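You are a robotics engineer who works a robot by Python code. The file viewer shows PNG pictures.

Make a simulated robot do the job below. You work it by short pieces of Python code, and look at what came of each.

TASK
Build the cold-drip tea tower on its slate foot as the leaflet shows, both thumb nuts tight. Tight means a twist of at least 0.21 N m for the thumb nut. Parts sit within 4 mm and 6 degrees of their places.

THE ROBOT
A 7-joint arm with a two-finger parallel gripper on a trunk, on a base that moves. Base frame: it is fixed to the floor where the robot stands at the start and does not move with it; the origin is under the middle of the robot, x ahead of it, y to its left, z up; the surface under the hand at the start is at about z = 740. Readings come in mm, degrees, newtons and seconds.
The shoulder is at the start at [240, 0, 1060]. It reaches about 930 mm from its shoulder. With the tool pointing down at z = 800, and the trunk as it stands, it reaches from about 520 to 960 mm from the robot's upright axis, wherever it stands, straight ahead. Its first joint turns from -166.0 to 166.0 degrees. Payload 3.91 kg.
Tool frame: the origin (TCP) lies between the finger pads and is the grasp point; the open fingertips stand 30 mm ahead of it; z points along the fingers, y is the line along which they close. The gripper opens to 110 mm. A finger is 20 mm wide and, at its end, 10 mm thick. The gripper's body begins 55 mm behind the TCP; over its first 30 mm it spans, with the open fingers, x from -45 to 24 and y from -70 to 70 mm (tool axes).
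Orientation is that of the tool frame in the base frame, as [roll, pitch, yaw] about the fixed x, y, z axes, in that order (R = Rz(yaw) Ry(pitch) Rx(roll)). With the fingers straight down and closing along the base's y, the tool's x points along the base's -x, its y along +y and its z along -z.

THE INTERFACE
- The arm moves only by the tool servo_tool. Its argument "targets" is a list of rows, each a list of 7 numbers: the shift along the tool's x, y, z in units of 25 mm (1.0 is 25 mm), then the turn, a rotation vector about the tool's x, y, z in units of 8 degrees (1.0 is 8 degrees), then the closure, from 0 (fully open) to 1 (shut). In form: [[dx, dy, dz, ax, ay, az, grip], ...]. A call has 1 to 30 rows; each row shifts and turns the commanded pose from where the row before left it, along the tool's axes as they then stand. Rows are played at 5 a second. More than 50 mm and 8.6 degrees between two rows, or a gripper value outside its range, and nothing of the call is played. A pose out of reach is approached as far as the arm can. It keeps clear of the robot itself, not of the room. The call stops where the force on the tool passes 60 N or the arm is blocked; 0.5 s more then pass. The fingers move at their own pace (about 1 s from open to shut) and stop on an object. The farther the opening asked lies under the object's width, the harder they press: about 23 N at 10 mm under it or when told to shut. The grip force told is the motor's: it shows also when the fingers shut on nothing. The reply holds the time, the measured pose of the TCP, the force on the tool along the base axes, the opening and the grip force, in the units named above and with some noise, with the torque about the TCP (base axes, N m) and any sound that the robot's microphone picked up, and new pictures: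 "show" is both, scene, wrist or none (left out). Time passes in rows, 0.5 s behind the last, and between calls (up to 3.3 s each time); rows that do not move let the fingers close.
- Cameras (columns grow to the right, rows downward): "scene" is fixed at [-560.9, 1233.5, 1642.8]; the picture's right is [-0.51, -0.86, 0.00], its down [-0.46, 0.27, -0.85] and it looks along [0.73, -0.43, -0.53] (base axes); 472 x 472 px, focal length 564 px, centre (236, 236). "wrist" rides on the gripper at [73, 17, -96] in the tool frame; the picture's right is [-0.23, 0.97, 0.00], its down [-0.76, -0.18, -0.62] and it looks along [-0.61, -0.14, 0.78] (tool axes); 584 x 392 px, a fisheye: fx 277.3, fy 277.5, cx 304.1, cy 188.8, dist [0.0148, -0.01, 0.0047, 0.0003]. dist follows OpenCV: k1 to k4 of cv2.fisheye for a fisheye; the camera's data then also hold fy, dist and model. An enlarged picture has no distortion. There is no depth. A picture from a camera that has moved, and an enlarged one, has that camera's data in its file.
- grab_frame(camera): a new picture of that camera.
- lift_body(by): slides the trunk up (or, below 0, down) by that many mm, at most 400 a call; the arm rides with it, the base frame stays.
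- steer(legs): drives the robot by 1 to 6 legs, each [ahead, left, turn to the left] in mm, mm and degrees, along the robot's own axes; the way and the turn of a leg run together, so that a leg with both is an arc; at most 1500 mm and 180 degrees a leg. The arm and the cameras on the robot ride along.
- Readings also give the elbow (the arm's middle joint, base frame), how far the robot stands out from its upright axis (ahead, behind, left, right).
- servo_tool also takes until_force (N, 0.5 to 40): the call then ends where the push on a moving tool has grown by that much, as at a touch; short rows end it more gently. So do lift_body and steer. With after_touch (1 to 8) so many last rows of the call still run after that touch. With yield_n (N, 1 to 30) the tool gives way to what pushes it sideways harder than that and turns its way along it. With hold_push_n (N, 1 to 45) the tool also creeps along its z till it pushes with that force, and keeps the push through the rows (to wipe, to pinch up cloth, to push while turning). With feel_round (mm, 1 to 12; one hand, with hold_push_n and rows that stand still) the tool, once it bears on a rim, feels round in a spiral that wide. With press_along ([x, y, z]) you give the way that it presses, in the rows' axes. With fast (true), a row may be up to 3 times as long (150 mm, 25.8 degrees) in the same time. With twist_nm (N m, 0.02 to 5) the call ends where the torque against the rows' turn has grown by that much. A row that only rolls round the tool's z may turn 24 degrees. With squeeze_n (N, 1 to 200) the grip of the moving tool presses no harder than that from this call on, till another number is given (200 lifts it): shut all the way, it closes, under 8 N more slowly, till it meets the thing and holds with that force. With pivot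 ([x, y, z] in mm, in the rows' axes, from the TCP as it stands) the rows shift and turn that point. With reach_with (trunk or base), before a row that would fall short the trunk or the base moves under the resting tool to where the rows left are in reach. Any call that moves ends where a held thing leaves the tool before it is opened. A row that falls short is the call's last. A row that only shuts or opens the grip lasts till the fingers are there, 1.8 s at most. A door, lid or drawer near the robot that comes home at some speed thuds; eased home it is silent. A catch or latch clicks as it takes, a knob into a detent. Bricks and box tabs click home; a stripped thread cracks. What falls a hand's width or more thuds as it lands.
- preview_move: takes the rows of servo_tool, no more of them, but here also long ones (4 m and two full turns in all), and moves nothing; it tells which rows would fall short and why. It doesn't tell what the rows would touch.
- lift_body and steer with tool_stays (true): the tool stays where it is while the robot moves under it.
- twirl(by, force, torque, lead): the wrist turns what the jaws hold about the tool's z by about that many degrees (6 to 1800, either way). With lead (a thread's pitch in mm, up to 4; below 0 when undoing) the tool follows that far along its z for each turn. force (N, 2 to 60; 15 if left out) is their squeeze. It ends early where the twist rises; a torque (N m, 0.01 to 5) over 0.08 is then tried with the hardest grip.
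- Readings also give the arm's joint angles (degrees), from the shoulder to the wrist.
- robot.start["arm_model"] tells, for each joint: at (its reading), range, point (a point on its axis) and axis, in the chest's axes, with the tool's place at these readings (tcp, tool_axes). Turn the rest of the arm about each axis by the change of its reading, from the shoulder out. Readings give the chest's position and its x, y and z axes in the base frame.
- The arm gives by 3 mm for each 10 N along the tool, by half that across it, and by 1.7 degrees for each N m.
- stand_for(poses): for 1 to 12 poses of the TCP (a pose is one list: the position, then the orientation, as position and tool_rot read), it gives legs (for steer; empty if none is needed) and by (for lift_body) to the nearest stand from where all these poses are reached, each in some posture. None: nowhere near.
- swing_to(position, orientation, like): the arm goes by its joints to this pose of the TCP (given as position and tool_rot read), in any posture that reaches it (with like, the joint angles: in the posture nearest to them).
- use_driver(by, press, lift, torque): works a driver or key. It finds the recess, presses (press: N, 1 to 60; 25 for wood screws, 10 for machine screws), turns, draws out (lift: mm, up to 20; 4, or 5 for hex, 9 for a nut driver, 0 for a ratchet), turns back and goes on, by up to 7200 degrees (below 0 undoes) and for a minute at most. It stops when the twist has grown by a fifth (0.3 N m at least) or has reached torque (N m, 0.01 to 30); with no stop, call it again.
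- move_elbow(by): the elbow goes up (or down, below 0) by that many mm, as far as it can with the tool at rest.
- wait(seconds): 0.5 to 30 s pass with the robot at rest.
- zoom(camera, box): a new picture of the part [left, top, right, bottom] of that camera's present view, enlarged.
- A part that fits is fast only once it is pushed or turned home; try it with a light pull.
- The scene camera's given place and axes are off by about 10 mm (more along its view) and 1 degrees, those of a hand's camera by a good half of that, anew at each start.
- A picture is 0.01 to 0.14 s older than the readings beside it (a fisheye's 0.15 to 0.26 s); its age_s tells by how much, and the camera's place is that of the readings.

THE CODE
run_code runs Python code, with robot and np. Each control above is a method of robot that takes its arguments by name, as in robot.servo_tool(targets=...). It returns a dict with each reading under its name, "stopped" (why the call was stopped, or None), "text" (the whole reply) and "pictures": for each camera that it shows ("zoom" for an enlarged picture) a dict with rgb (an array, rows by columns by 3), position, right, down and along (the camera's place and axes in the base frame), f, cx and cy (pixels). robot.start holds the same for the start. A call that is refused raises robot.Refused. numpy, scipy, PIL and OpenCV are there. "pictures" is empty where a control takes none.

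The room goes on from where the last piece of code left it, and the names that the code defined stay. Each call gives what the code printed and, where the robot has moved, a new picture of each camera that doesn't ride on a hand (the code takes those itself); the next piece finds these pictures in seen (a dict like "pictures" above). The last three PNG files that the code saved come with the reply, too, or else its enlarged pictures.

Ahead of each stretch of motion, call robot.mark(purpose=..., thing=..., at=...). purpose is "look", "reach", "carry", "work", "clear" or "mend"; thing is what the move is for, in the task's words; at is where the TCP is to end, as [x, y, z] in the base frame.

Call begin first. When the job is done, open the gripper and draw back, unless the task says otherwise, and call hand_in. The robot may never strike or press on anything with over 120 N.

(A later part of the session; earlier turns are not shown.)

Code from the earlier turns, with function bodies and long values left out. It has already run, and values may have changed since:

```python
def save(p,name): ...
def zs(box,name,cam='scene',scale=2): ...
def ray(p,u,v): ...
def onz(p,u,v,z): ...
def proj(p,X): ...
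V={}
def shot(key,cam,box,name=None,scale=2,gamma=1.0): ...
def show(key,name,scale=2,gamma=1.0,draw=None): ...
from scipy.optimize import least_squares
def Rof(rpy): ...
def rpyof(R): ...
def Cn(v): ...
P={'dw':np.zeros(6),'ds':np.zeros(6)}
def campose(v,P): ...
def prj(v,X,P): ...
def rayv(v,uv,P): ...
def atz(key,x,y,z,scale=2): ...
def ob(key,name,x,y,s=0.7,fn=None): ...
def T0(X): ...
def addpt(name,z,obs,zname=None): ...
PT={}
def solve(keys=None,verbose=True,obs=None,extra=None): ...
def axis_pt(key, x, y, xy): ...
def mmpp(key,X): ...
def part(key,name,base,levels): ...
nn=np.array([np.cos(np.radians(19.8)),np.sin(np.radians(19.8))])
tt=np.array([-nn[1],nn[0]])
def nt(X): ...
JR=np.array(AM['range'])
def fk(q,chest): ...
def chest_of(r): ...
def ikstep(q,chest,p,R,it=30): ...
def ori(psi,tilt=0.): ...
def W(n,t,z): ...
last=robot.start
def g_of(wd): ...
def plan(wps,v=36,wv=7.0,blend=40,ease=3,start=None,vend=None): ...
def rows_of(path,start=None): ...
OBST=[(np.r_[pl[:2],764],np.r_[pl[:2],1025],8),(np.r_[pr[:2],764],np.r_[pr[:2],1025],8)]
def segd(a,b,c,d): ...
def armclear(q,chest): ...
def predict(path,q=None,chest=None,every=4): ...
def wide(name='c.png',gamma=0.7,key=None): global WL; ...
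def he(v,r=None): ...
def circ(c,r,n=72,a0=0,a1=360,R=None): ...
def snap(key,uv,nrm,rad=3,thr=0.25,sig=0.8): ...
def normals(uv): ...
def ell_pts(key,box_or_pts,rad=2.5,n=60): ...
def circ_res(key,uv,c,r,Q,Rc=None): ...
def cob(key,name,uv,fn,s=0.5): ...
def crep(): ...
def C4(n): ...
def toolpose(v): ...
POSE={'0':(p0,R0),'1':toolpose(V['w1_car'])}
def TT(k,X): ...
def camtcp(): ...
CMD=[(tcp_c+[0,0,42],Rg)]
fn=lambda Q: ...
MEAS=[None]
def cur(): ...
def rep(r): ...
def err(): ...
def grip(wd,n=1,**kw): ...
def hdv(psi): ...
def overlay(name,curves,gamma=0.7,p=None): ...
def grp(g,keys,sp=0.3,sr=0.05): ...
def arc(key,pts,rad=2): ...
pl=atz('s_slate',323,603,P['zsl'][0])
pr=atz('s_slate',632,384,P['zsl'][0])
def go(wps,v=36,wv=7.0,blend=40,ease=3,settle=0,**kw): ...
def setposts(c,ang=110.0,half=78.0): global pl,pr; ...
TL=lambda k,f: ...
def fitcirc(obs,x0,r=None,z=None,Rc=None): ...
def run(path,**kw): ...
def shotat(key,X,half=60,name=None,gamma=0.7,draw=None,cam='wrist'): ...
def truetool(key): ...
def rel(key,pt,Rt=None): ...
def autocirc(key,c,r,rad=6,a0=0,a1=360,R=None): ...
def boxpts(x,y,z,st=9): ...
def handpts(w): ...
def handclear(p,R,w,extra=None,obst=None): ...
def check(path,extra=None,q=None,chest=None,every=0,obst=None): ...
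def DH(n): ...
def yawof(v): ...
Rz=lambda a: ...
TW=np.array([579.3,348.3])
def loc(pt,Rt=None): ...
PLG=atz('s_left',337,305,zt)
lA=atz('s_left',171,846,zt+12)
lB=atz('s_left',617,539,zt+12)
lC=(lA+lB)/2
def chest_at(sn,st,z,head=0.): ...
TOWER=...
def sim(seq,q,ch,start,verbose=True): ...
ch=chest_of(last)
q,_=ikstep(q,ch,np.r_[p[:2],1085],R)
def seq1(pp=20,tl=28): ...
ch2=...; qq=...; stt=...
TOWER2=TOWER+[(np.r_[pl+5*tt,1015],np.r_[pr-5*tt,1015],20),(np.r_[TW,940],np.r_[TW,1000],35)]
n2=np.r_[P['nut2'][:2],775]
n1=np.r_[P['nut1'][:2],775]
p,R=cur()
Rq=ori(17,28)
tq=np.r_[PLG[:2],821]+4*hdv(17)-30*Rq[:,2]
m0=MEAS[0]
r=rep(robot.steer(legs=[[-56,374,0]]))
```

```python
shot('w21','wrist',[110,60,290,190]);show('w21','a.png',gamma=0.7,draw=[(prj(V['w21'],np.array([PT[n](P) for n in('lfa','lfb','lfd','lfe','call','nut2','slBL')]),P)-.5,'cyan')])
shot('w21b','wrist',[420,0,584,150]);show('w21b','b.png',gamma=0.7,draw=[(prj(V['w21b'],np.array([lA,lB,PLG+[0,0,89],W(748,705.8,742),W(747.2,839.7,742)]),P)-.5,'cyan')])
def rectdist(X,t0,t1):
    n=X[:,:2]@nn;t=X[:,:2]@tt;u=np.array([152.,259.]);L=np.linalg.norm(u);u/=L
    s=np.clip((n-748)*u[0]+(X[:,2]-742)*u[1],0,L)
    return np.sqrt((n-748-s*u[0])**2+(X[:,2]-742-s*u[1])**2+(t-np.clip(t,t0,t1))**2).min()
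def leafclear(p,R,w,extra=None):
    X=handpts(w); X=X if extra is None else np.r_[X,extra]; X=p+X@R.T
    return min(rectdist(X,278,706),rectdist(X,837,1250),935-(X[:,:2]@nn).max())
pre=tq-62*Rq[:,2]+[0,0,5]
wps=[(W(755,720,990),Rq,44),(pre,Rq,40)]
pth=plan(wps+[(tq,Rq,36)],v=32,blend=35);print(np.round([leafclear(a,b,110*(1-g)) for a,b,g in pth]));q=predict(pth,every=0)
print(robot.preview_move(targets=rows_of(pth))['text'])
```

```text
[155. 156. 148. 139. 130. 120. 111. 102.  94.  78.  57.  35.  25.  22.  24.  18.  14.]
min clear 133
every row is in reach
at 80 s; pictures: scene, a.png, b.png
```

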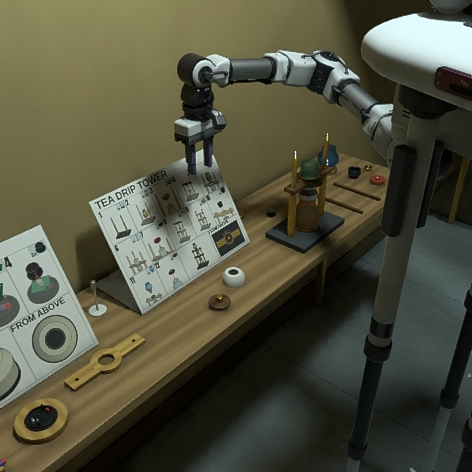

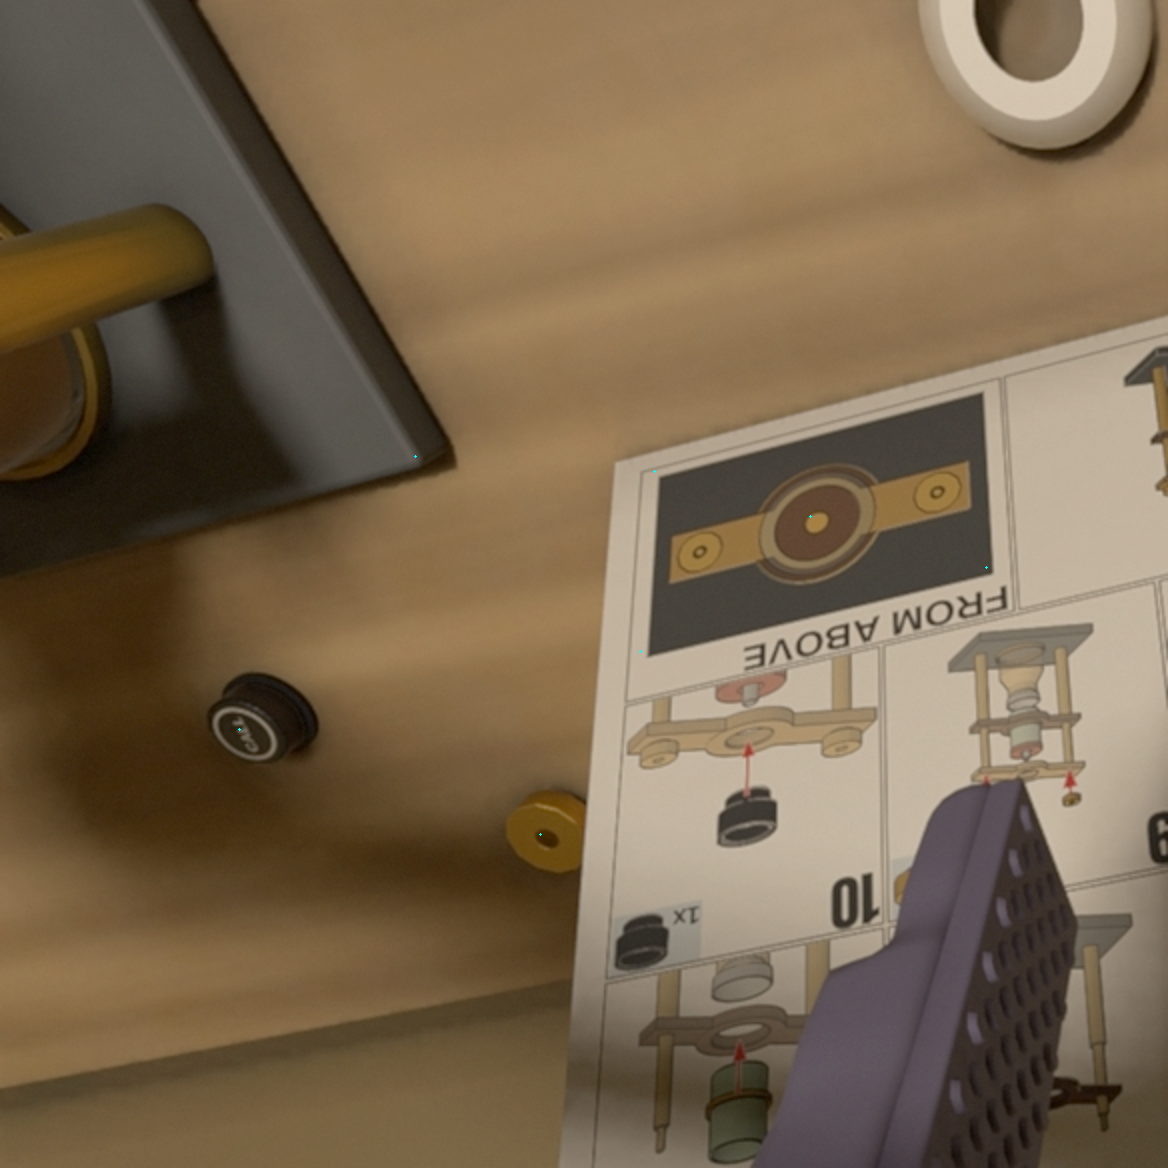

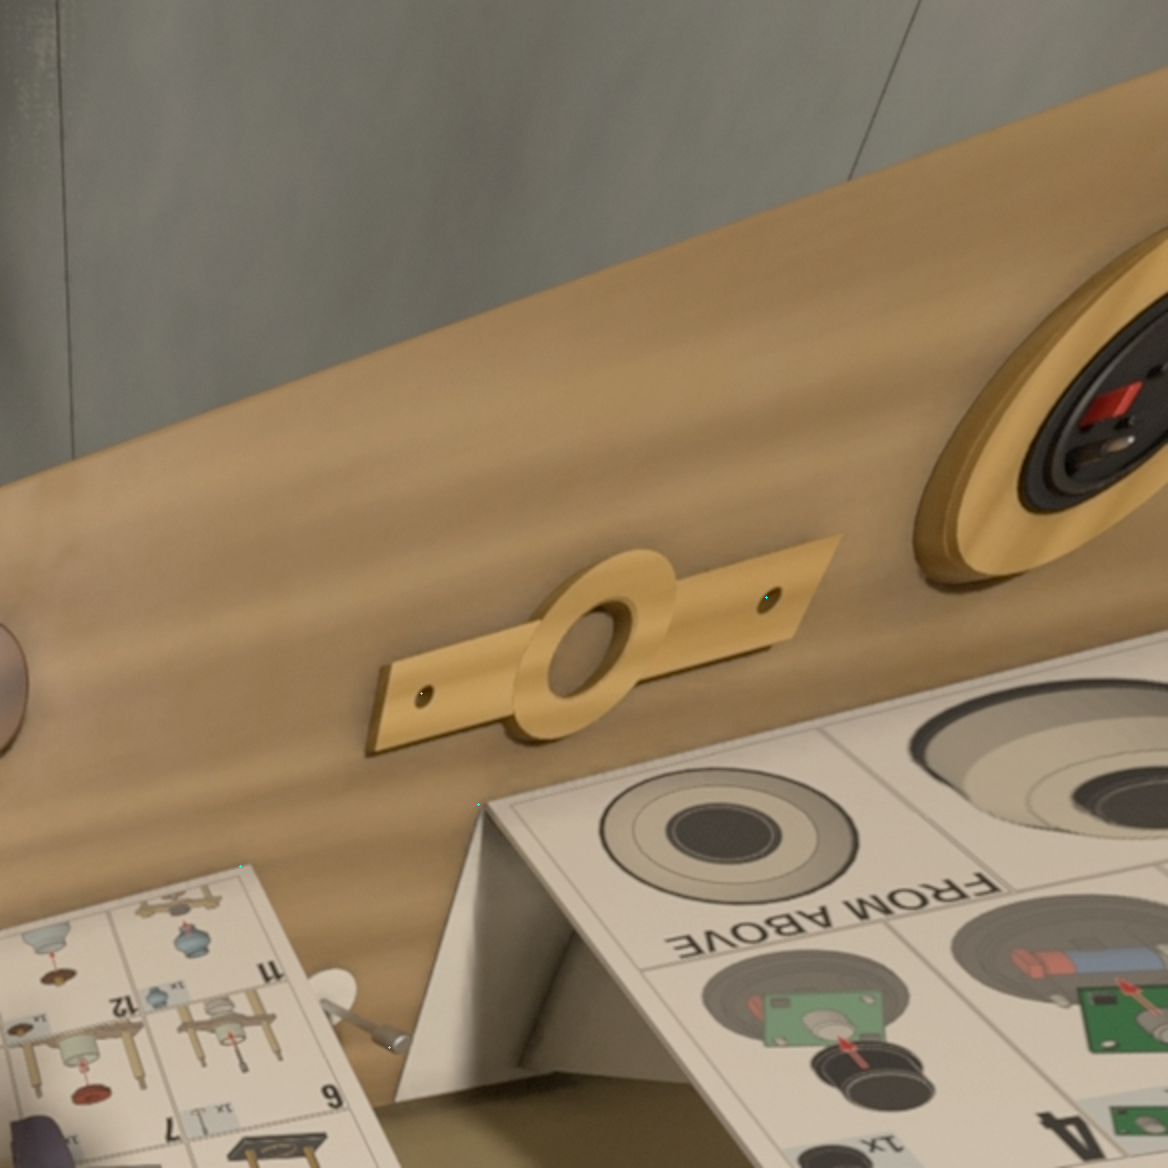

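```python
r=go(wps,v=32,blend=35,settle=2);POSE['22']=MEAS[0]
wide();shotat('w22',PLG+[0,0,55],70,'a.png',draw=[circ(PLG+[0,0,2.8],22.3),circ(PLG+[0,0,89.4],6.4,24)])
shotat('s22',PLG+[0,0,85],45,'b.png',0.7,cam='scene')
```

```text
t 82.8 stop None pos [501.1, 998.4, 907.0] rot [-179.8, 28.0, -163.0] F [-0.5, -0.4, 0.9] T [0.02, 0.01, -0.01] w 39.7 gf 0.1
  q [-37.6, 93.1, -104.5, 66.1, -109.8, 77.5, -88.6] elbow [630. 429.] 1158.8 chest z 1147.1 clear 178 ['mean force: [-0.08, -0.27, -0.04]', "joints allow a turn about the tool's z of: [280.0, -80.0]"]
  tcp [500.54 997.27 908.32] nt [808.76 768.76] meas-cmd [0.07 2.21 1.09] [-0.35 -0.05 -0.03]
at 83 s; pictures: scene, c.png, a.png, b.png
```

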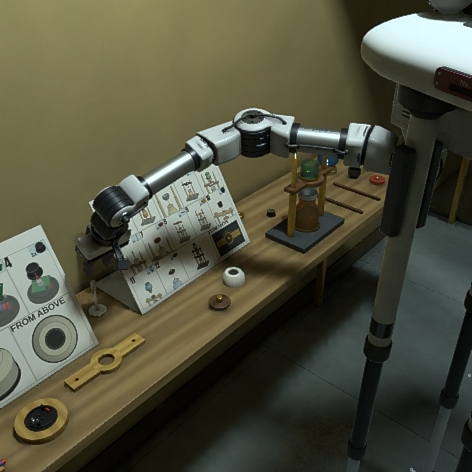

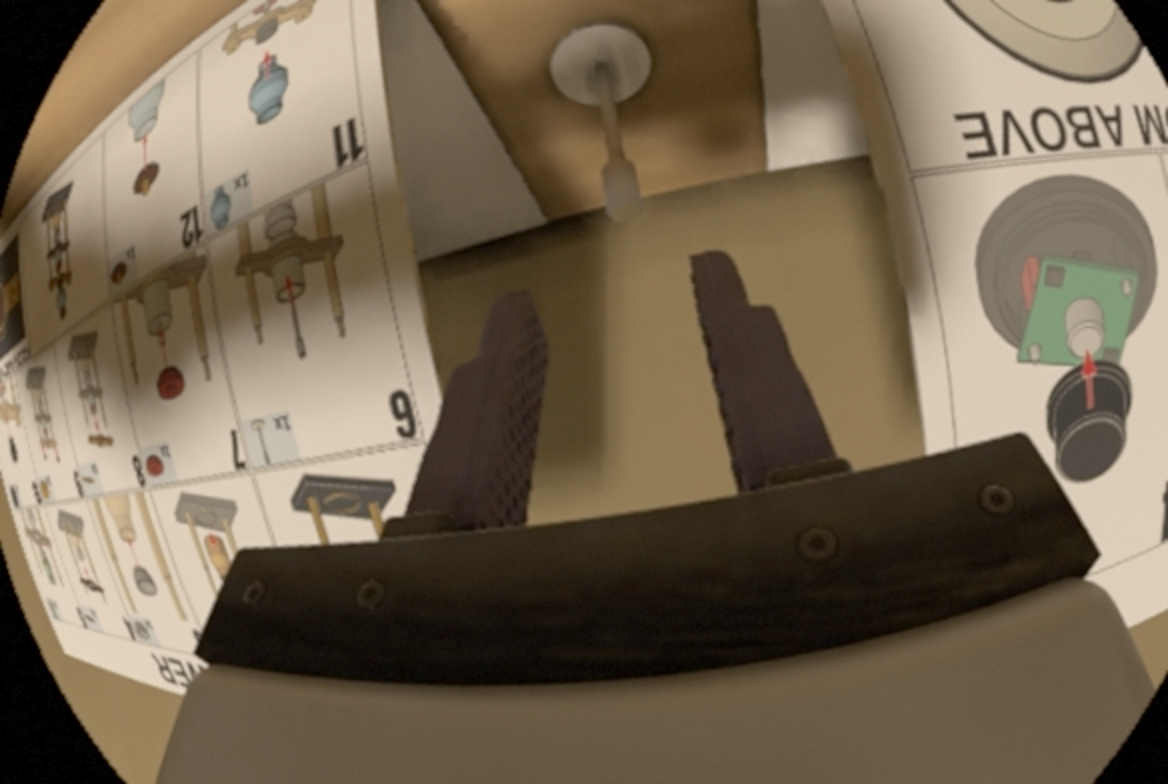

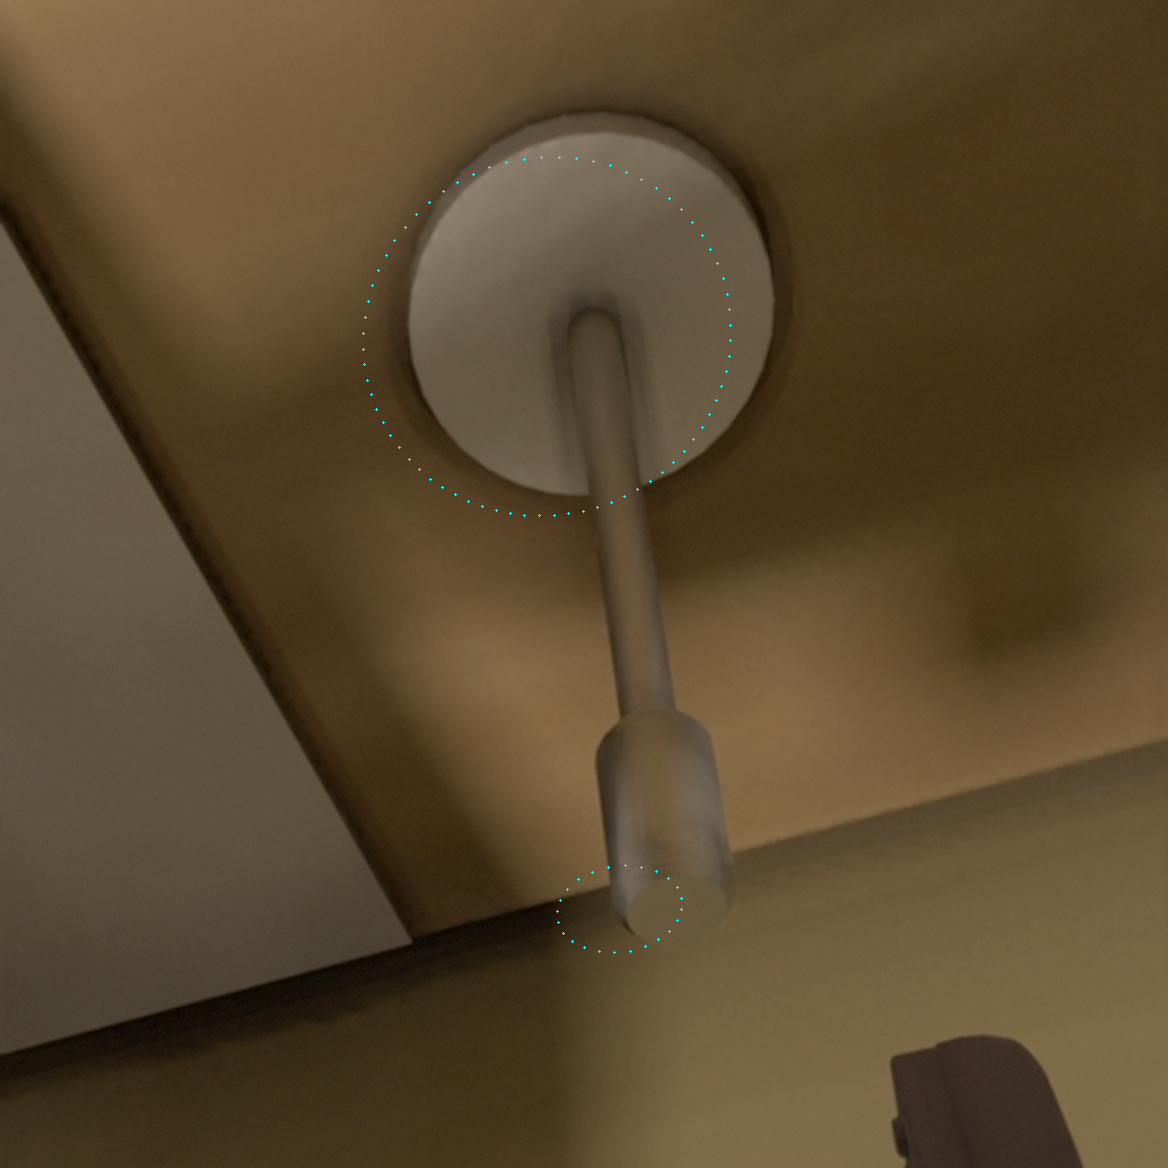

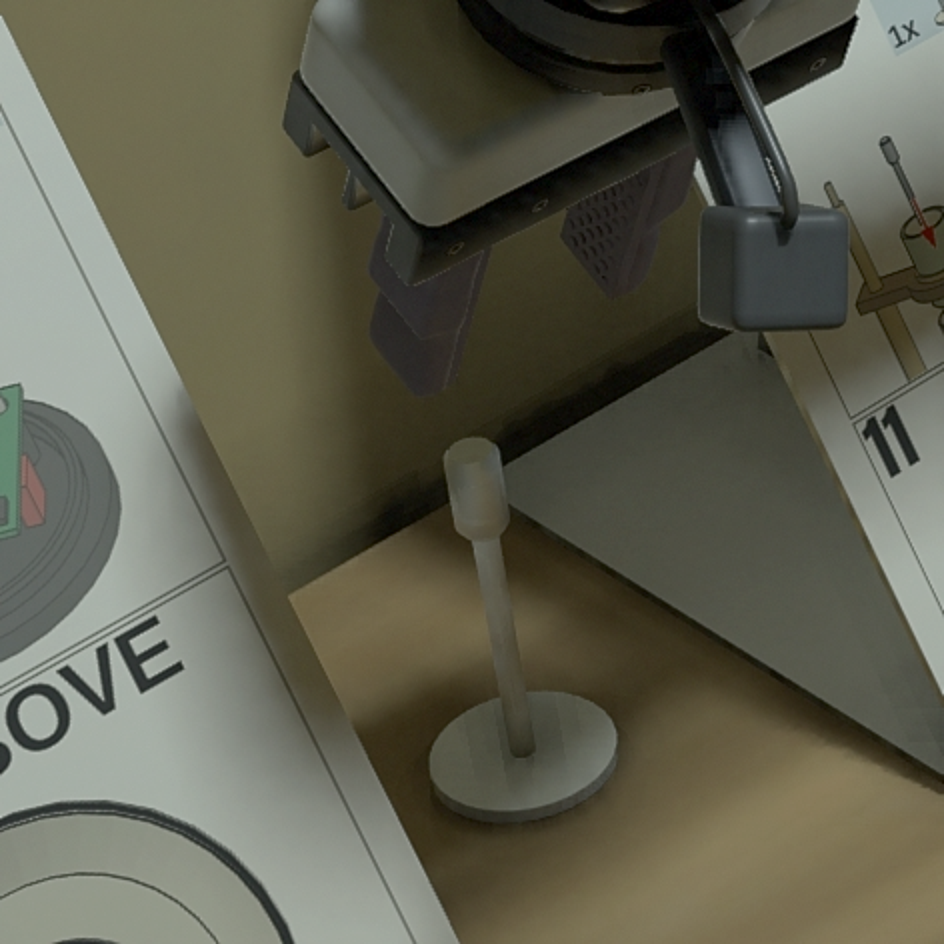

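```python
e=ell_pts('w22',[(408,320),(440,205),(520,146),(600,132),(700,165),(760,235),(774,305),(730,425),(660,478),(570,494),(470,455)],rad=3)
d1=fitcirc([('w22',e)],[*PLG,22.2],z=744.4);d2=fitcirc([('w22',e)],[*PLG,22.2],r=22)
print(nt(d1),nt(d2))
for dd in(d1,d2): print(axis_pt('w22',677,910,dd[:2]),axis_pt('w22',655,752,dd[:2]))
# the hand as the scene camera sees it
for nm,xy,X in[('s1',(457,247),[P['scr'][0],P['scr'][1],P['scr'][3]]),('s2',(541,205),[P['scr'][0],P['scr'][2],P['scr'][3]]),('s4',(819,65),[P['scr'][0],-P['scr'][1],P['scr'][3]])]:
    print(nm,(prj(V['s22'],TT('22',X),P)[0]*2-xy)*mmpp('s22',TT('22',X)))
for dd in(d1,d2): print('disc',(prj(V['s22'],dd[:3],P)[0]*2-[524,750])*mmpp('s22',dd[:3]),'top z',axis_pt('s22',472,452,dd[:2]))
```

```text
fit [ 534.22 1011.44  744.4    21.89] rms 0.18 n 58
   fit [ 534.92 1011.59  743.35   22.  ] rms 0.18 n 58
[845.25 770.68] [845.96 770.59]
(np.float64(833.0856768666508), array(0.12)) (np.float64(811.9936469798681), array(0.2))
(np.float64(832.4713346016119), array(0.12)) (np.float64(811.274873170655), array(0.2))
s1 [-3.94  1.88]
s2 [-3.95  1.71]
s4 [-4.33  1.53]
disc [-3.95  2.74] top z (np.float64(834.2690406050982), array(-4.8))
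disc [-4.17  3.22] top z (np.float64(833.8016545106159), array(-5.09))
at 83 s; pictures: none, as the robot has not moved
```

```python
kn=np.array([534.5,1011.5,832.7])
tq=kn-[0,0,11]+4*hdv(17)-30*Rq[:,2]
robot.mark(purpose='reach',thing='plunger',at=[float(x) for x in tq])
pc,Rc=loc(tq,Rq)
r=go([(pc-26*Rq[:,2],Rc,36)],v=16,ease=1)
r=go([(pc,Rc)],v=5,ease=0,until_force=3,settle=1)
wide();shotat('w23',kn-[0,0,25],75,'a.png',draw=[circ(kn,6.4,24)])
shotat('s23',PLG+[0,0,75],40,'b.png',0.6,cam='scene')
```

```text
t 84.0 stop None pos [514.1, 1005.8, 870.8] rot [179.7, 27.9, -163.3] F [-0.3, 0.1, 0.8] T [-0.01, -0.01, 0.0] w 35.7 gf 0.1
  q [-39.1, 89.7, -106.0, 61.0, -111.2, 73.6, -90.0] elbow [627. 439.] 1134.7 chest z 1147.1 clear 176 ["joints allow a turn about the tool's z of: [280.0, -80.0]"]
  tcp [ 514.11 1006.75  872.17] nt [824.75 773.09] meas-cmd [1.   3.98 2.11] [-0.02  0.08 -0.17]
t 85.7 stop None pos [526.4, 1006.8, 846.5] rot [179.7, 27.9, -163.3] F [-0.2, 0.0, -0.2] T [0.0, 0.03, 0.0] w 35.7 gf 0.1
  q [-40.2, 87.4, -106.9, 57.0, -111.8, 71.1, -91.7] elbow [625. 442.] 1120.9 chest z 1147.1 clear 176 ["joints allow a turn about the tool's z of: [280.0, -80.0]"]
  tcp [ 526.69 1006.87  847.52] nt [836.62 768.93] meas-cmd [1.9  0.52 0.42] [ 0.04  0.12 -0.19]
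at 86 s; pictures: scene, c.png, a.png, b.png
```

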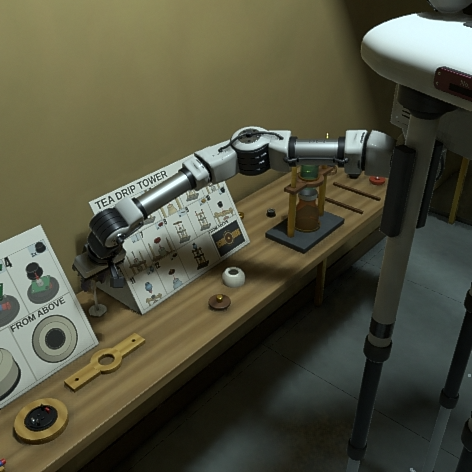

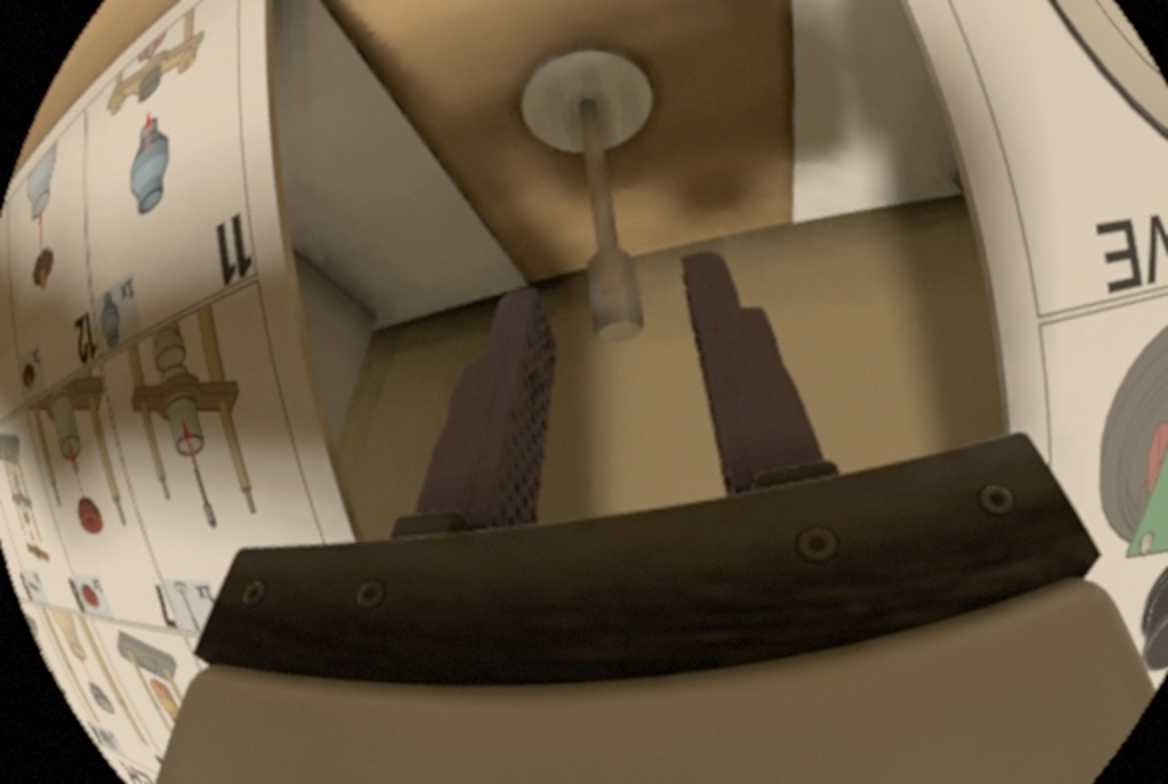

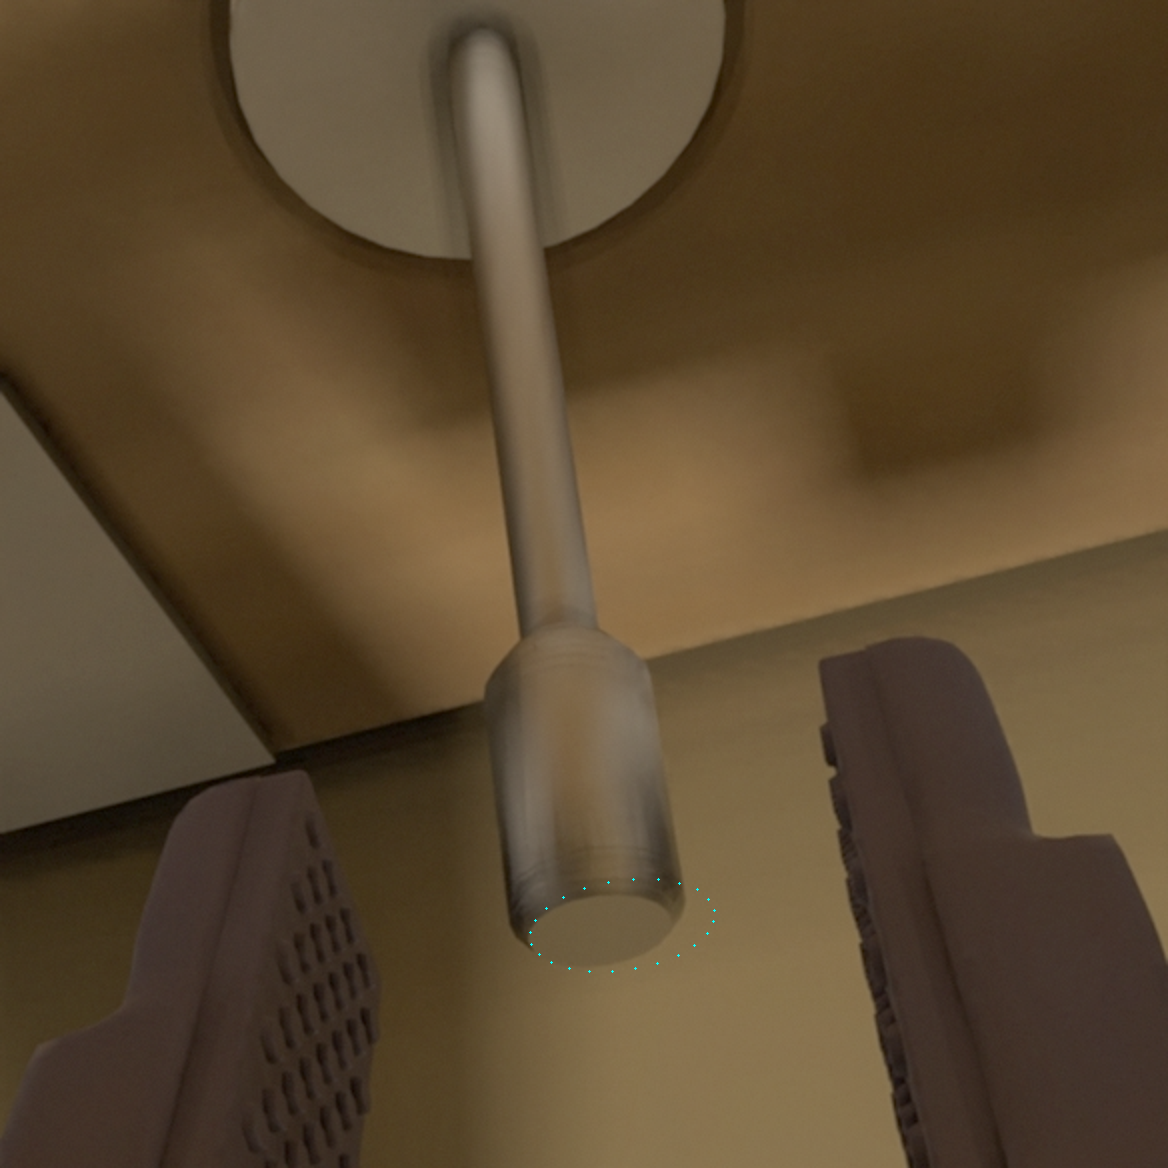

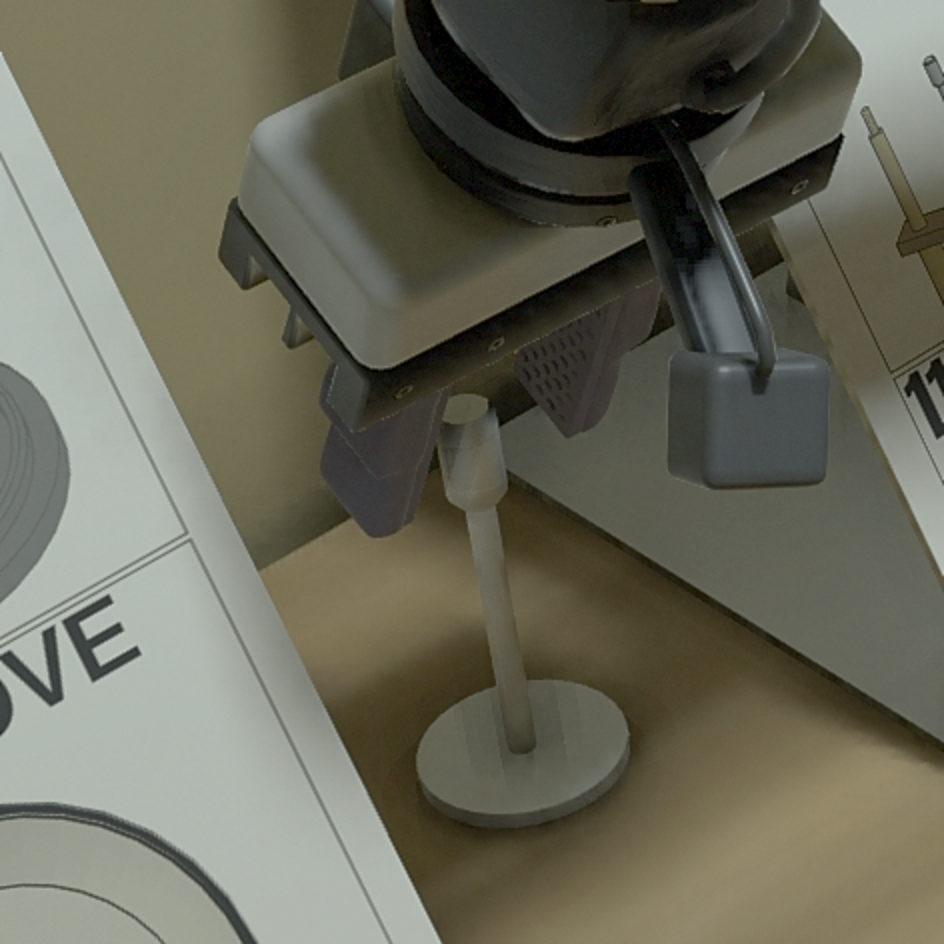

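```python
r=grip(0,2);wide(None);POSE['24']=MEAS[0]
shotat('w24',PLG+[0,0,45],85)
e=ell_pts('w24',autocirc('w24',d1[:3],21.9,16)*2,rad=3);dd=fitcirc([('w24',e)],[*d1[:3],21.9],r=21.93)
show('w24','a.png',gamma=.7,draw=[(e-.5,'red')])
h_d=(dd[:3]-MEAS[0][0])@MEAS[0][1];h_k=(kn-MEAS[0][0])@MEAS[0][1];print(h_d,h_k,(d1[:3]-MEAS[0][0])@MEAS[0][1])
p,R=cur();Rp=Rz(3)@R
PL=(np.concatenate([circ(d1[:3]-[0,0,z],22,24) for z in(0,4)])-MEAS[0][0])@MEAS[0][1]
tgt=np.r_[TW,968.7+15+4]-Rz(3)@(d1[:3]-MEAS[0][0])+(p-MEAS[0][0])*0.5
wps=[(p+[0,0,35]-8*hdv(17),R),(W(745,762,975),R),(W(715,480,1085),Rp),(W(712,175,1100),Rp),(tgt+[0,0,6],Rp),(tgt,Rp)]
pth=plan(wps,v=36,blend=30);check(pth,PL,every=6)
lc=[leafclear(a,b,13,PL) for a,b,g in pth];print(np.round(lc));print(robot.preview_move(targets=rows_of(pth))['text'])
```

```text
t 86.6 stop None pos [526.6, 1008.4, 848.6] rot [179.7, 27.9, -163.3] F [0.0, -0.7, -0.2] T [-0.01, -0.05, -0.01] w 11.3 gf 23.2
  q [-40.3, 87.4, -106.9, 56.6, -111.7, 71.1, -91.9] elbow [626. 444.] 1117.6 chest z 1147.1 clear 177 ['mean force: [-0.02, -0.1, 0.03]', "joints allow a turn about the tool's z of: [280.0, -80.0]"]
  tcp [ 525.52 1007.91  847.45] nt [835.87 770.31] meas-cmd [0.73 1.56 0.35] [-0.08  0.19 -0.16]
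   fit [ 529.65 1010.52  747.97   21.93] rms 2.06 n 55
[42.33  0.73 90.16] [-1.62  0.75 17.55] [39.89  0.27 95.48]
rows 27 hand clear [489 490 488 485 483 477 455 427 395 363 332 301 272 244 215 185 157 131 103  73  47  32  31  11   3   6   2]
0 nt [833. 769.] 853 q [ -40.   88. -107.   59. -112.   72.  -91.] elbow [627. 440.] 1125 clear 175 err 0.000
6 nt [742. 730.] 988 q [ -28.  102.  -99.   89. -106.   85.  -79.] elbow [644. 374.] 1217 clear 174 err 0.000
12 nt [721. 533.] 1064 q [  6. 111. -86. 121. -98.  86. -83.] elbow [617. 172.] 1277 clear 177 err 0.000
18 nt [713. 325.] 1093 q [  45.  105.  -73.  135.  -94.   82. -106.] elbow [477.  -9.] 1253 clear 163 err 0.000
24 nt [668. 141.] 1097 q [  76.   94.  -67.  136.  -89.   81. -138.] elbow [292. -72.] 1187 clear 155 err 0.000
26 nt [653. 130.] 1091 q [  80.   93.  -67.  137.  -89.   81. -140.] elbow [270. -71.] 1177 clear 156 err 0.000
min clear 136
[ 19.  30.  39.  39.  42.  51.  52.  58.  67.  77.  86.  96. 105. 115. 120. 122. 123. 125. 126. 127. 130. 140. 158. 185. 211. 225. 225.]
every row is in reach
at 87 s; pictures: scene, a.png
```

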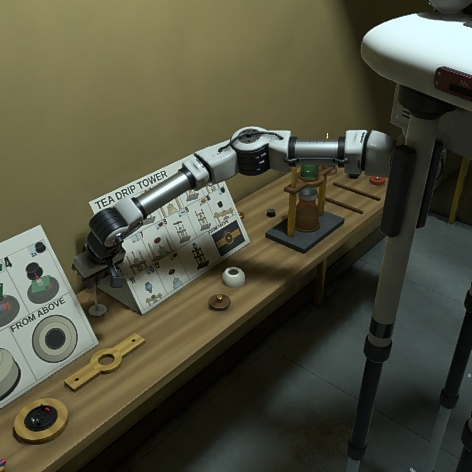

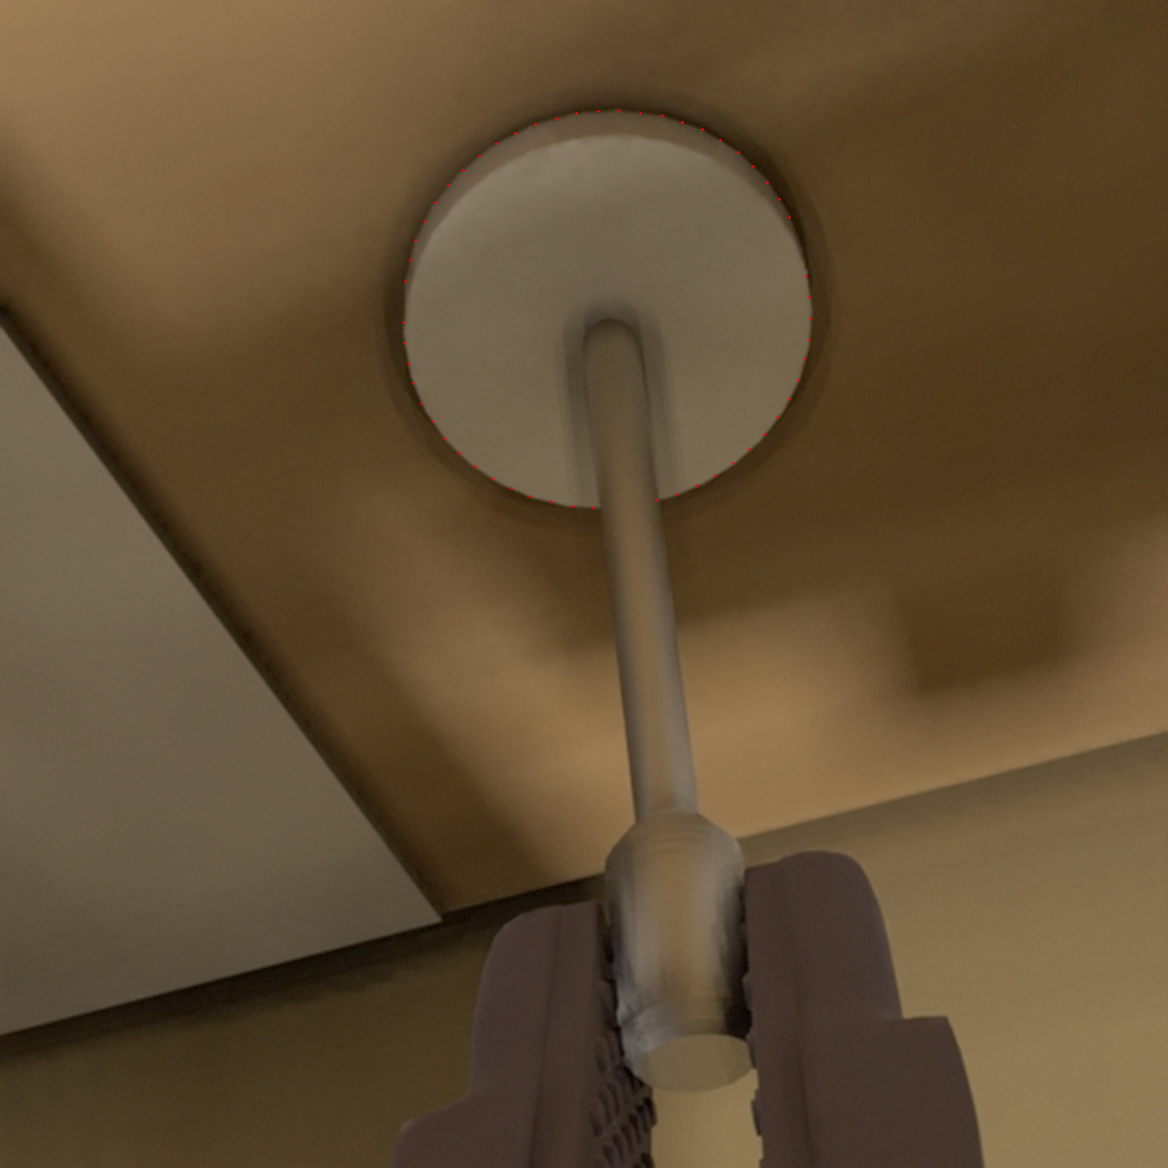

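```python
e=ell_pts('w24',[(404,325),(440,220),(520,153),(620,134),(720,160),(790,232),(811,305),(775,420),(700,484),(580,507),(470,462)],rad=3);dd=fitcirc([('w24',e)],[*d1[:3],21.9],r=21.93)
h_d=(dd[:3]-MEAS[0][0])@MEAS[0][1];print(h_d)
robot.mark(purpose='carry',thing='plunger',at=[float(x) for x in tgt-[0,0,88]])
r=go(wps,v=36,blend=30,settle=2);POSE['25']=MEAS[0]
wide();shotat('w25',np.r_[TW,978],55,'a.png',draw=[circ([*TW,968.7],25.4),circ(TT('25',h_d),21.9)])
shotat('s25',np.r_[TW,1010],40,'b.png',0.6,cam='scene')
```

```text
fit [ 534.4  1011.24  743.3    21.93] rms 0.43 n 58
[40.3   0.02 96.51]
t 92.6 stop None pos [568.5, 344.9, 1090.7] rot [179.7, 28.5, -160.4] F [0.5, -0.1, -1.4] T [0.01, 0.01, 0.0] w 11.3 gf 23.5
  q [79.1, 90.8, -66.1, 137.8, -89.6, 83.4, -139.9] elbow [279. -71.] 1164.7 chest z 1147.4 clear 157 ['mean force: [0.08, 0.03, -0.71]', "joints allow a turn about the tool's z of: [310.0, -30.0]"]
  tcp [ 569.61  345.61 1091.9 ] nt [653.01 132.23] meas-cmd [-0.82  2.08  1.32] [ 0.02 -0.4  -0.28]
at 93 s; pictures: scene, c.png, a.png, b.png
```

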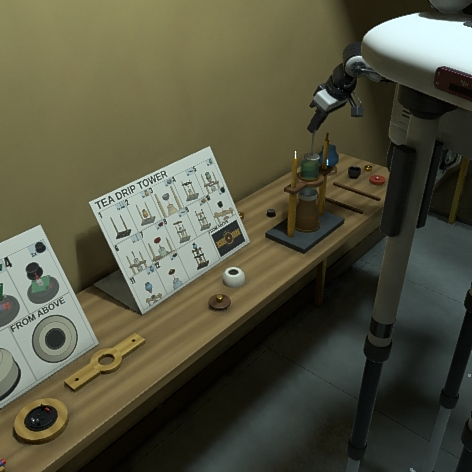

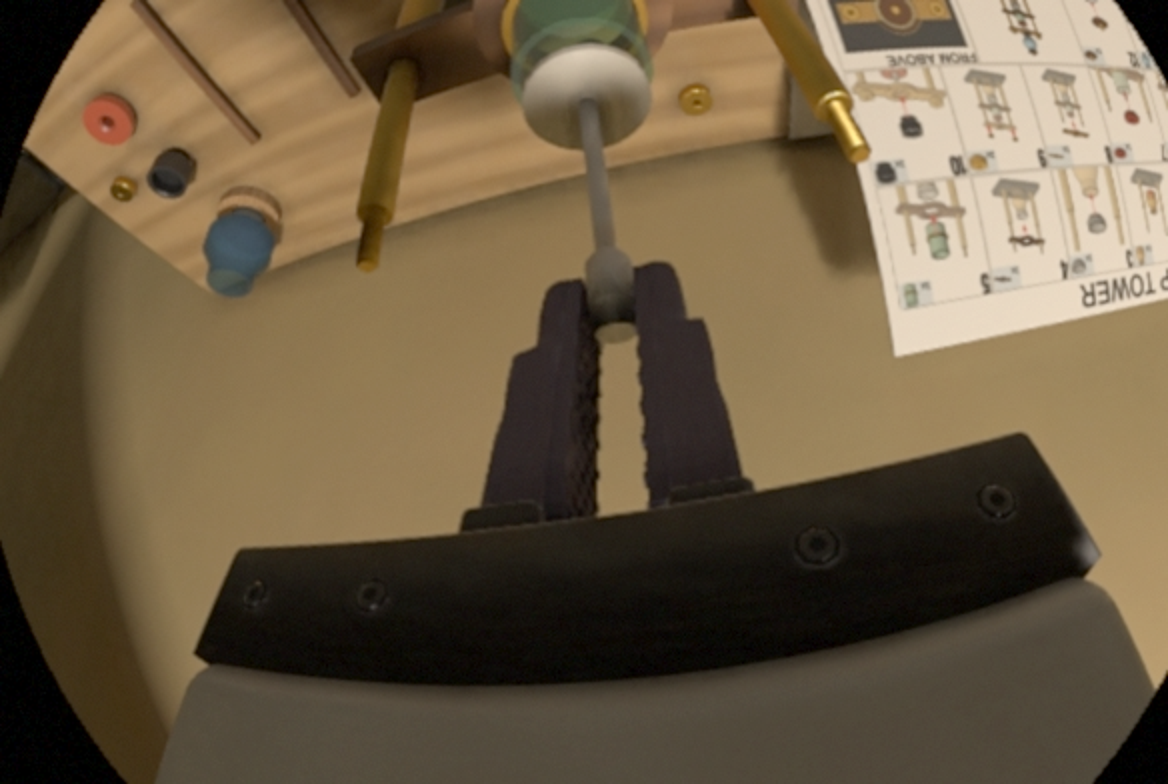

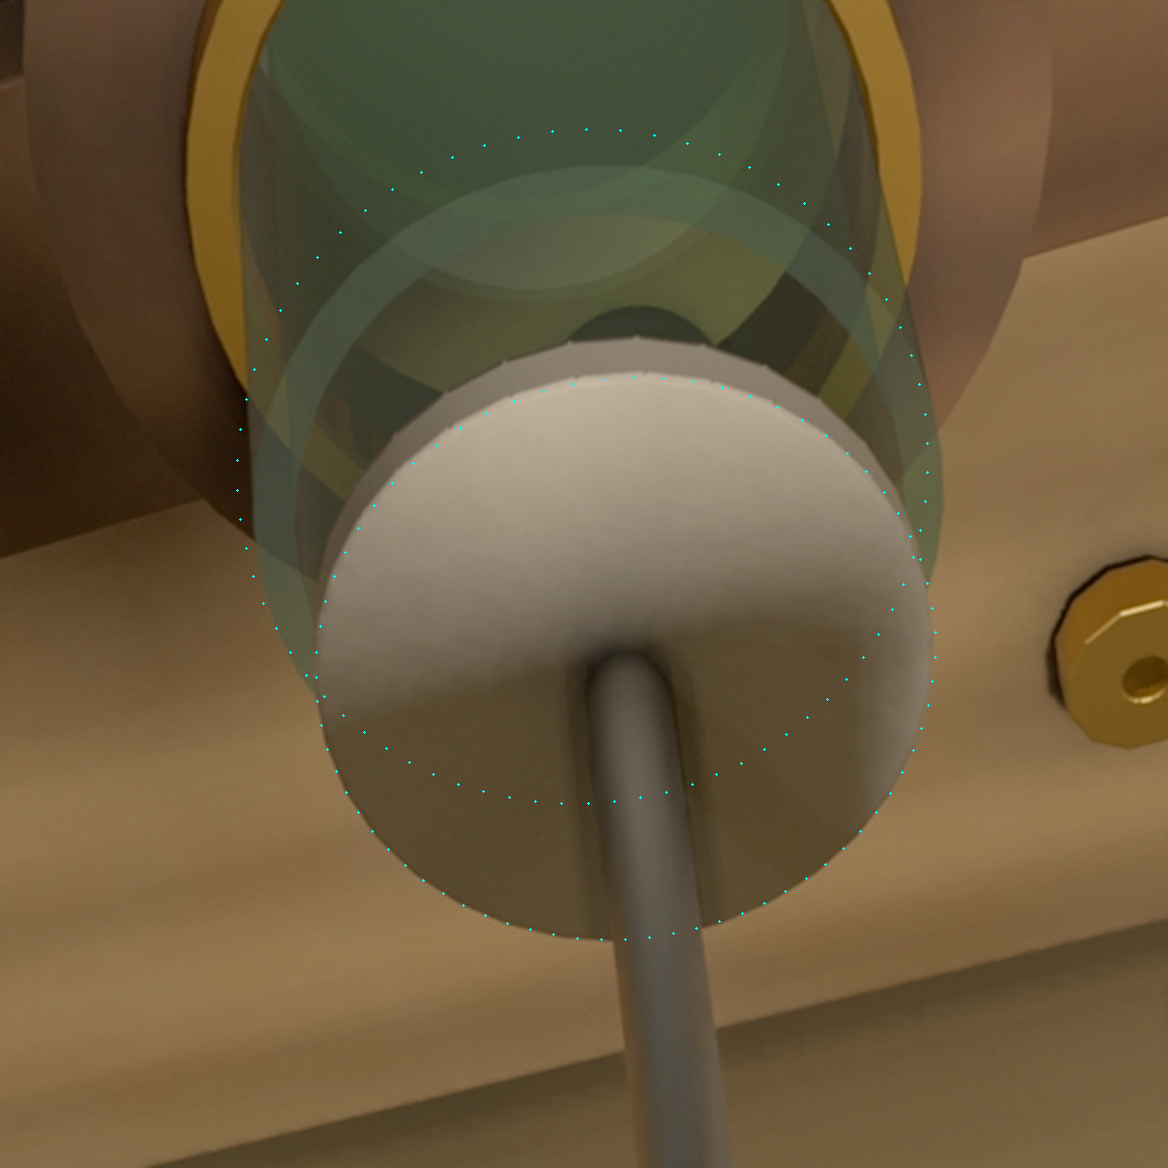

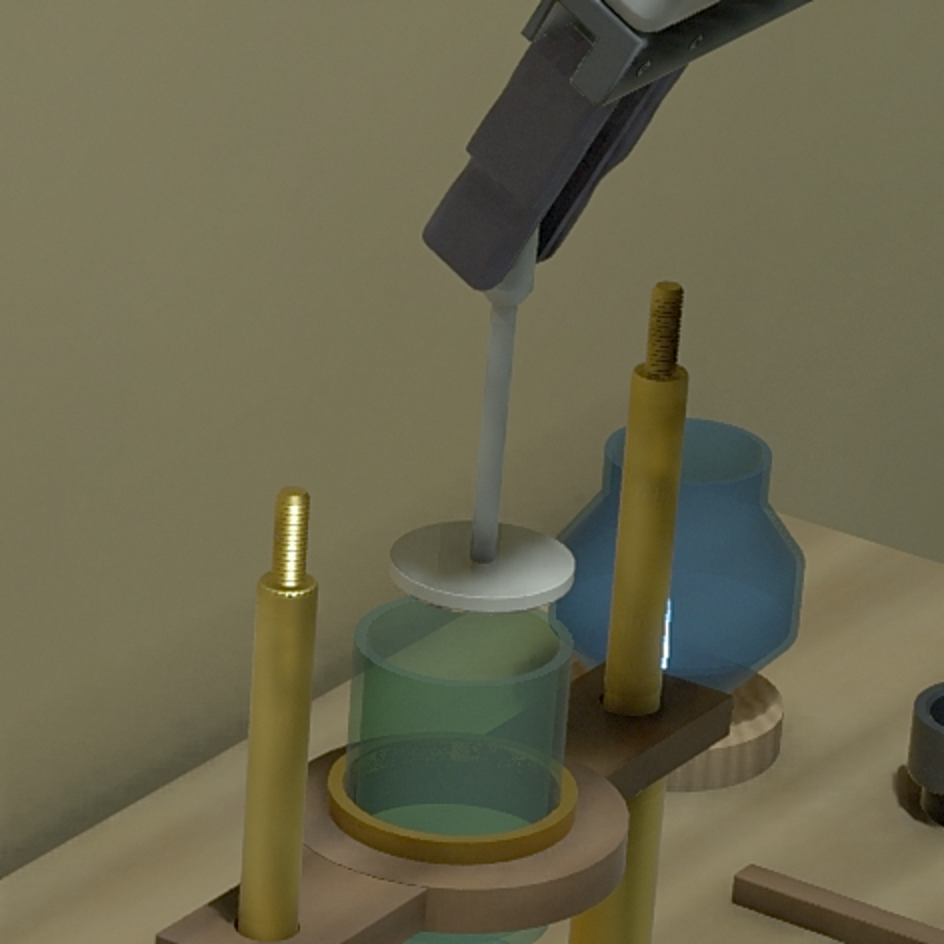

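```python
def relfit(A,B,rA,rB,x0,d0,prior=0.15):
    """A,B: lists of (key,uv); the wrist pose may be shifted against the scene. returns A's centre (scene frame), B-A"""
    def res(x):
        out=[]
        for obs,c,r_ in((A,x[:3],x[9]),(B,x[:3]+x[3:6],x[10])):
            for k,uv in obs:
                wr=V[k]['cam']=='wrist'
                out.append(circ_res(k,uv,c+(x[6:9] if wr else 0),r_,P)*min(1,np.sqrt(10/len(uv)))/0.5)
        return np.r_[np.concatenate(out),x[6:9]/3,(x[9]-rA)/prior,(x[10]-rB)/prior]
    s=least_squares(res,np.r_[x0,d0,0,0,0,rA,rB],loss='soft_l1');sd=np.sqrt(np.diag(np.linalg.inv(s.jac.T@s.jac)))
    print('A',s.x[:3],'B-A',s.x[3:6],'nt',nt(s.x[3:6]),'sd',sd[3:6],'shift',s.x[6:9],'r',s.x[9:],'rms %.2f'%np.sqrt(np.mean(s.fun**2)));return s.x
rimW=arc('w25',[(312,690),(268,600),(253,500),(290,365),(370,258),(480,186),(600,165),(730,187),(850,268),(920,375),(943,480),(931,575)],3)
discW=ell_pts('w25',[(316,660),(350,540),(450,428),(630,373),(790,408),(900,515),(934,640),(880,805),(740,915),(590,940),(400,862)],rad=3)
rimS=arc('s25',[(410,601),(370,616),(353,640),(375,669),(430,685),(490,686),(550,670),(573,641),(555,616)],2)
discS=ell_pts('s25',[(391,558),(415,532),(460,522),(530,527),(575,563),(550,590),(485,599),(420,587)],rad=2)
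x=relfit([('w25',rimW),('s25',rimS)],[('w25',discW),('s25',discS)],25.4,21.93,[*TW,968.7],[0,0,19])
a=fitcirc([('w25',rimW)],[*TW,968.7,25.4],r=25.4);b=fitcirc([('w25',discW)],[*TW,988,21.9],r=21.93);print(nt(b-a))
inn=fitcirc([('w25',arc('w25',[(318,605),(296,510),(325,385),(400,285),(500,229),(600,213),(720,233),(820,303),(885,400),(904,495)],3))],[*a],z=a[2])
```

```text
A [579.55 347.57 967.04] B-A [-4.56 -0.74 22.1 ] nt [-4.54  0.85] sd [0.16 0.06 0.2 ] shift [3.08 2.28 0.18] r [25.93 21.74] rms 0.66
   fit [580.17 349.31 970.78  25.4 ] rms 0.54 n 30
   fit [579.09 349.34 987.97  21.93] rms 0.78 n 55
[-1.01  0.39]
   fit [580.15 349.31 970.78  22.43] rms 1.33 n 24
at 93 s; pictures: none, as the robot has not moved
```

```python
x=relfit([('w25',rimW),('s25',rimS)],[('w25',discW),('s25',discS)],25.4,21.3,[*TW,968.7],[0,0,19],prior=0.1)
d=-x[3:5];p,R=cur()
r=go([(p+[*d,-(x[5]-4)+6],R)],v=5,ease=1,settle=2);POSE['26']=MEAS[0]
wide(None);shotat('w26',np.r_[TW,972],55,'a.png')
shotat('s26',np.r_[TW,985],30,'b.png',0.6,cam='scene')
```

```text
A [575.57 350.65 969.36] B-A [-4.66 -0.76 22.09] nt [-4.65  0.86] sd [0.17 0.06 0.2 ] shift [ 5.99 -1.03 -0.59] r [25.7  21.51] rms 0.68
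t 93.9 stop None pos [573.6, 346.2, 1079.8] rot [179.7, 28.5, -160.4] F [-0.3, 0.8, -0.8] T [-0.03, 0.0, -0.01] w 11.3 gf 23.4
  q [78.8, 90.0, -68.3, 137.9, -91.8, 82.5, -139.8] elbow [276. -72.] 1160.2 chest z 1147.4 clear 145 ['mean force: [-0.03, 0.12, -0.23]', "joints allow a turn about the tool's z of: [310.0, -30.0]"]
  tcp [ 573.01  345.33 1079.17] nt [656.12 130.82] meas-cmd [-2.08  1.03  0.68] [ 0.03 -0.38 -0.33]
at 94 s; pictures: scene, a.png, b.png
```

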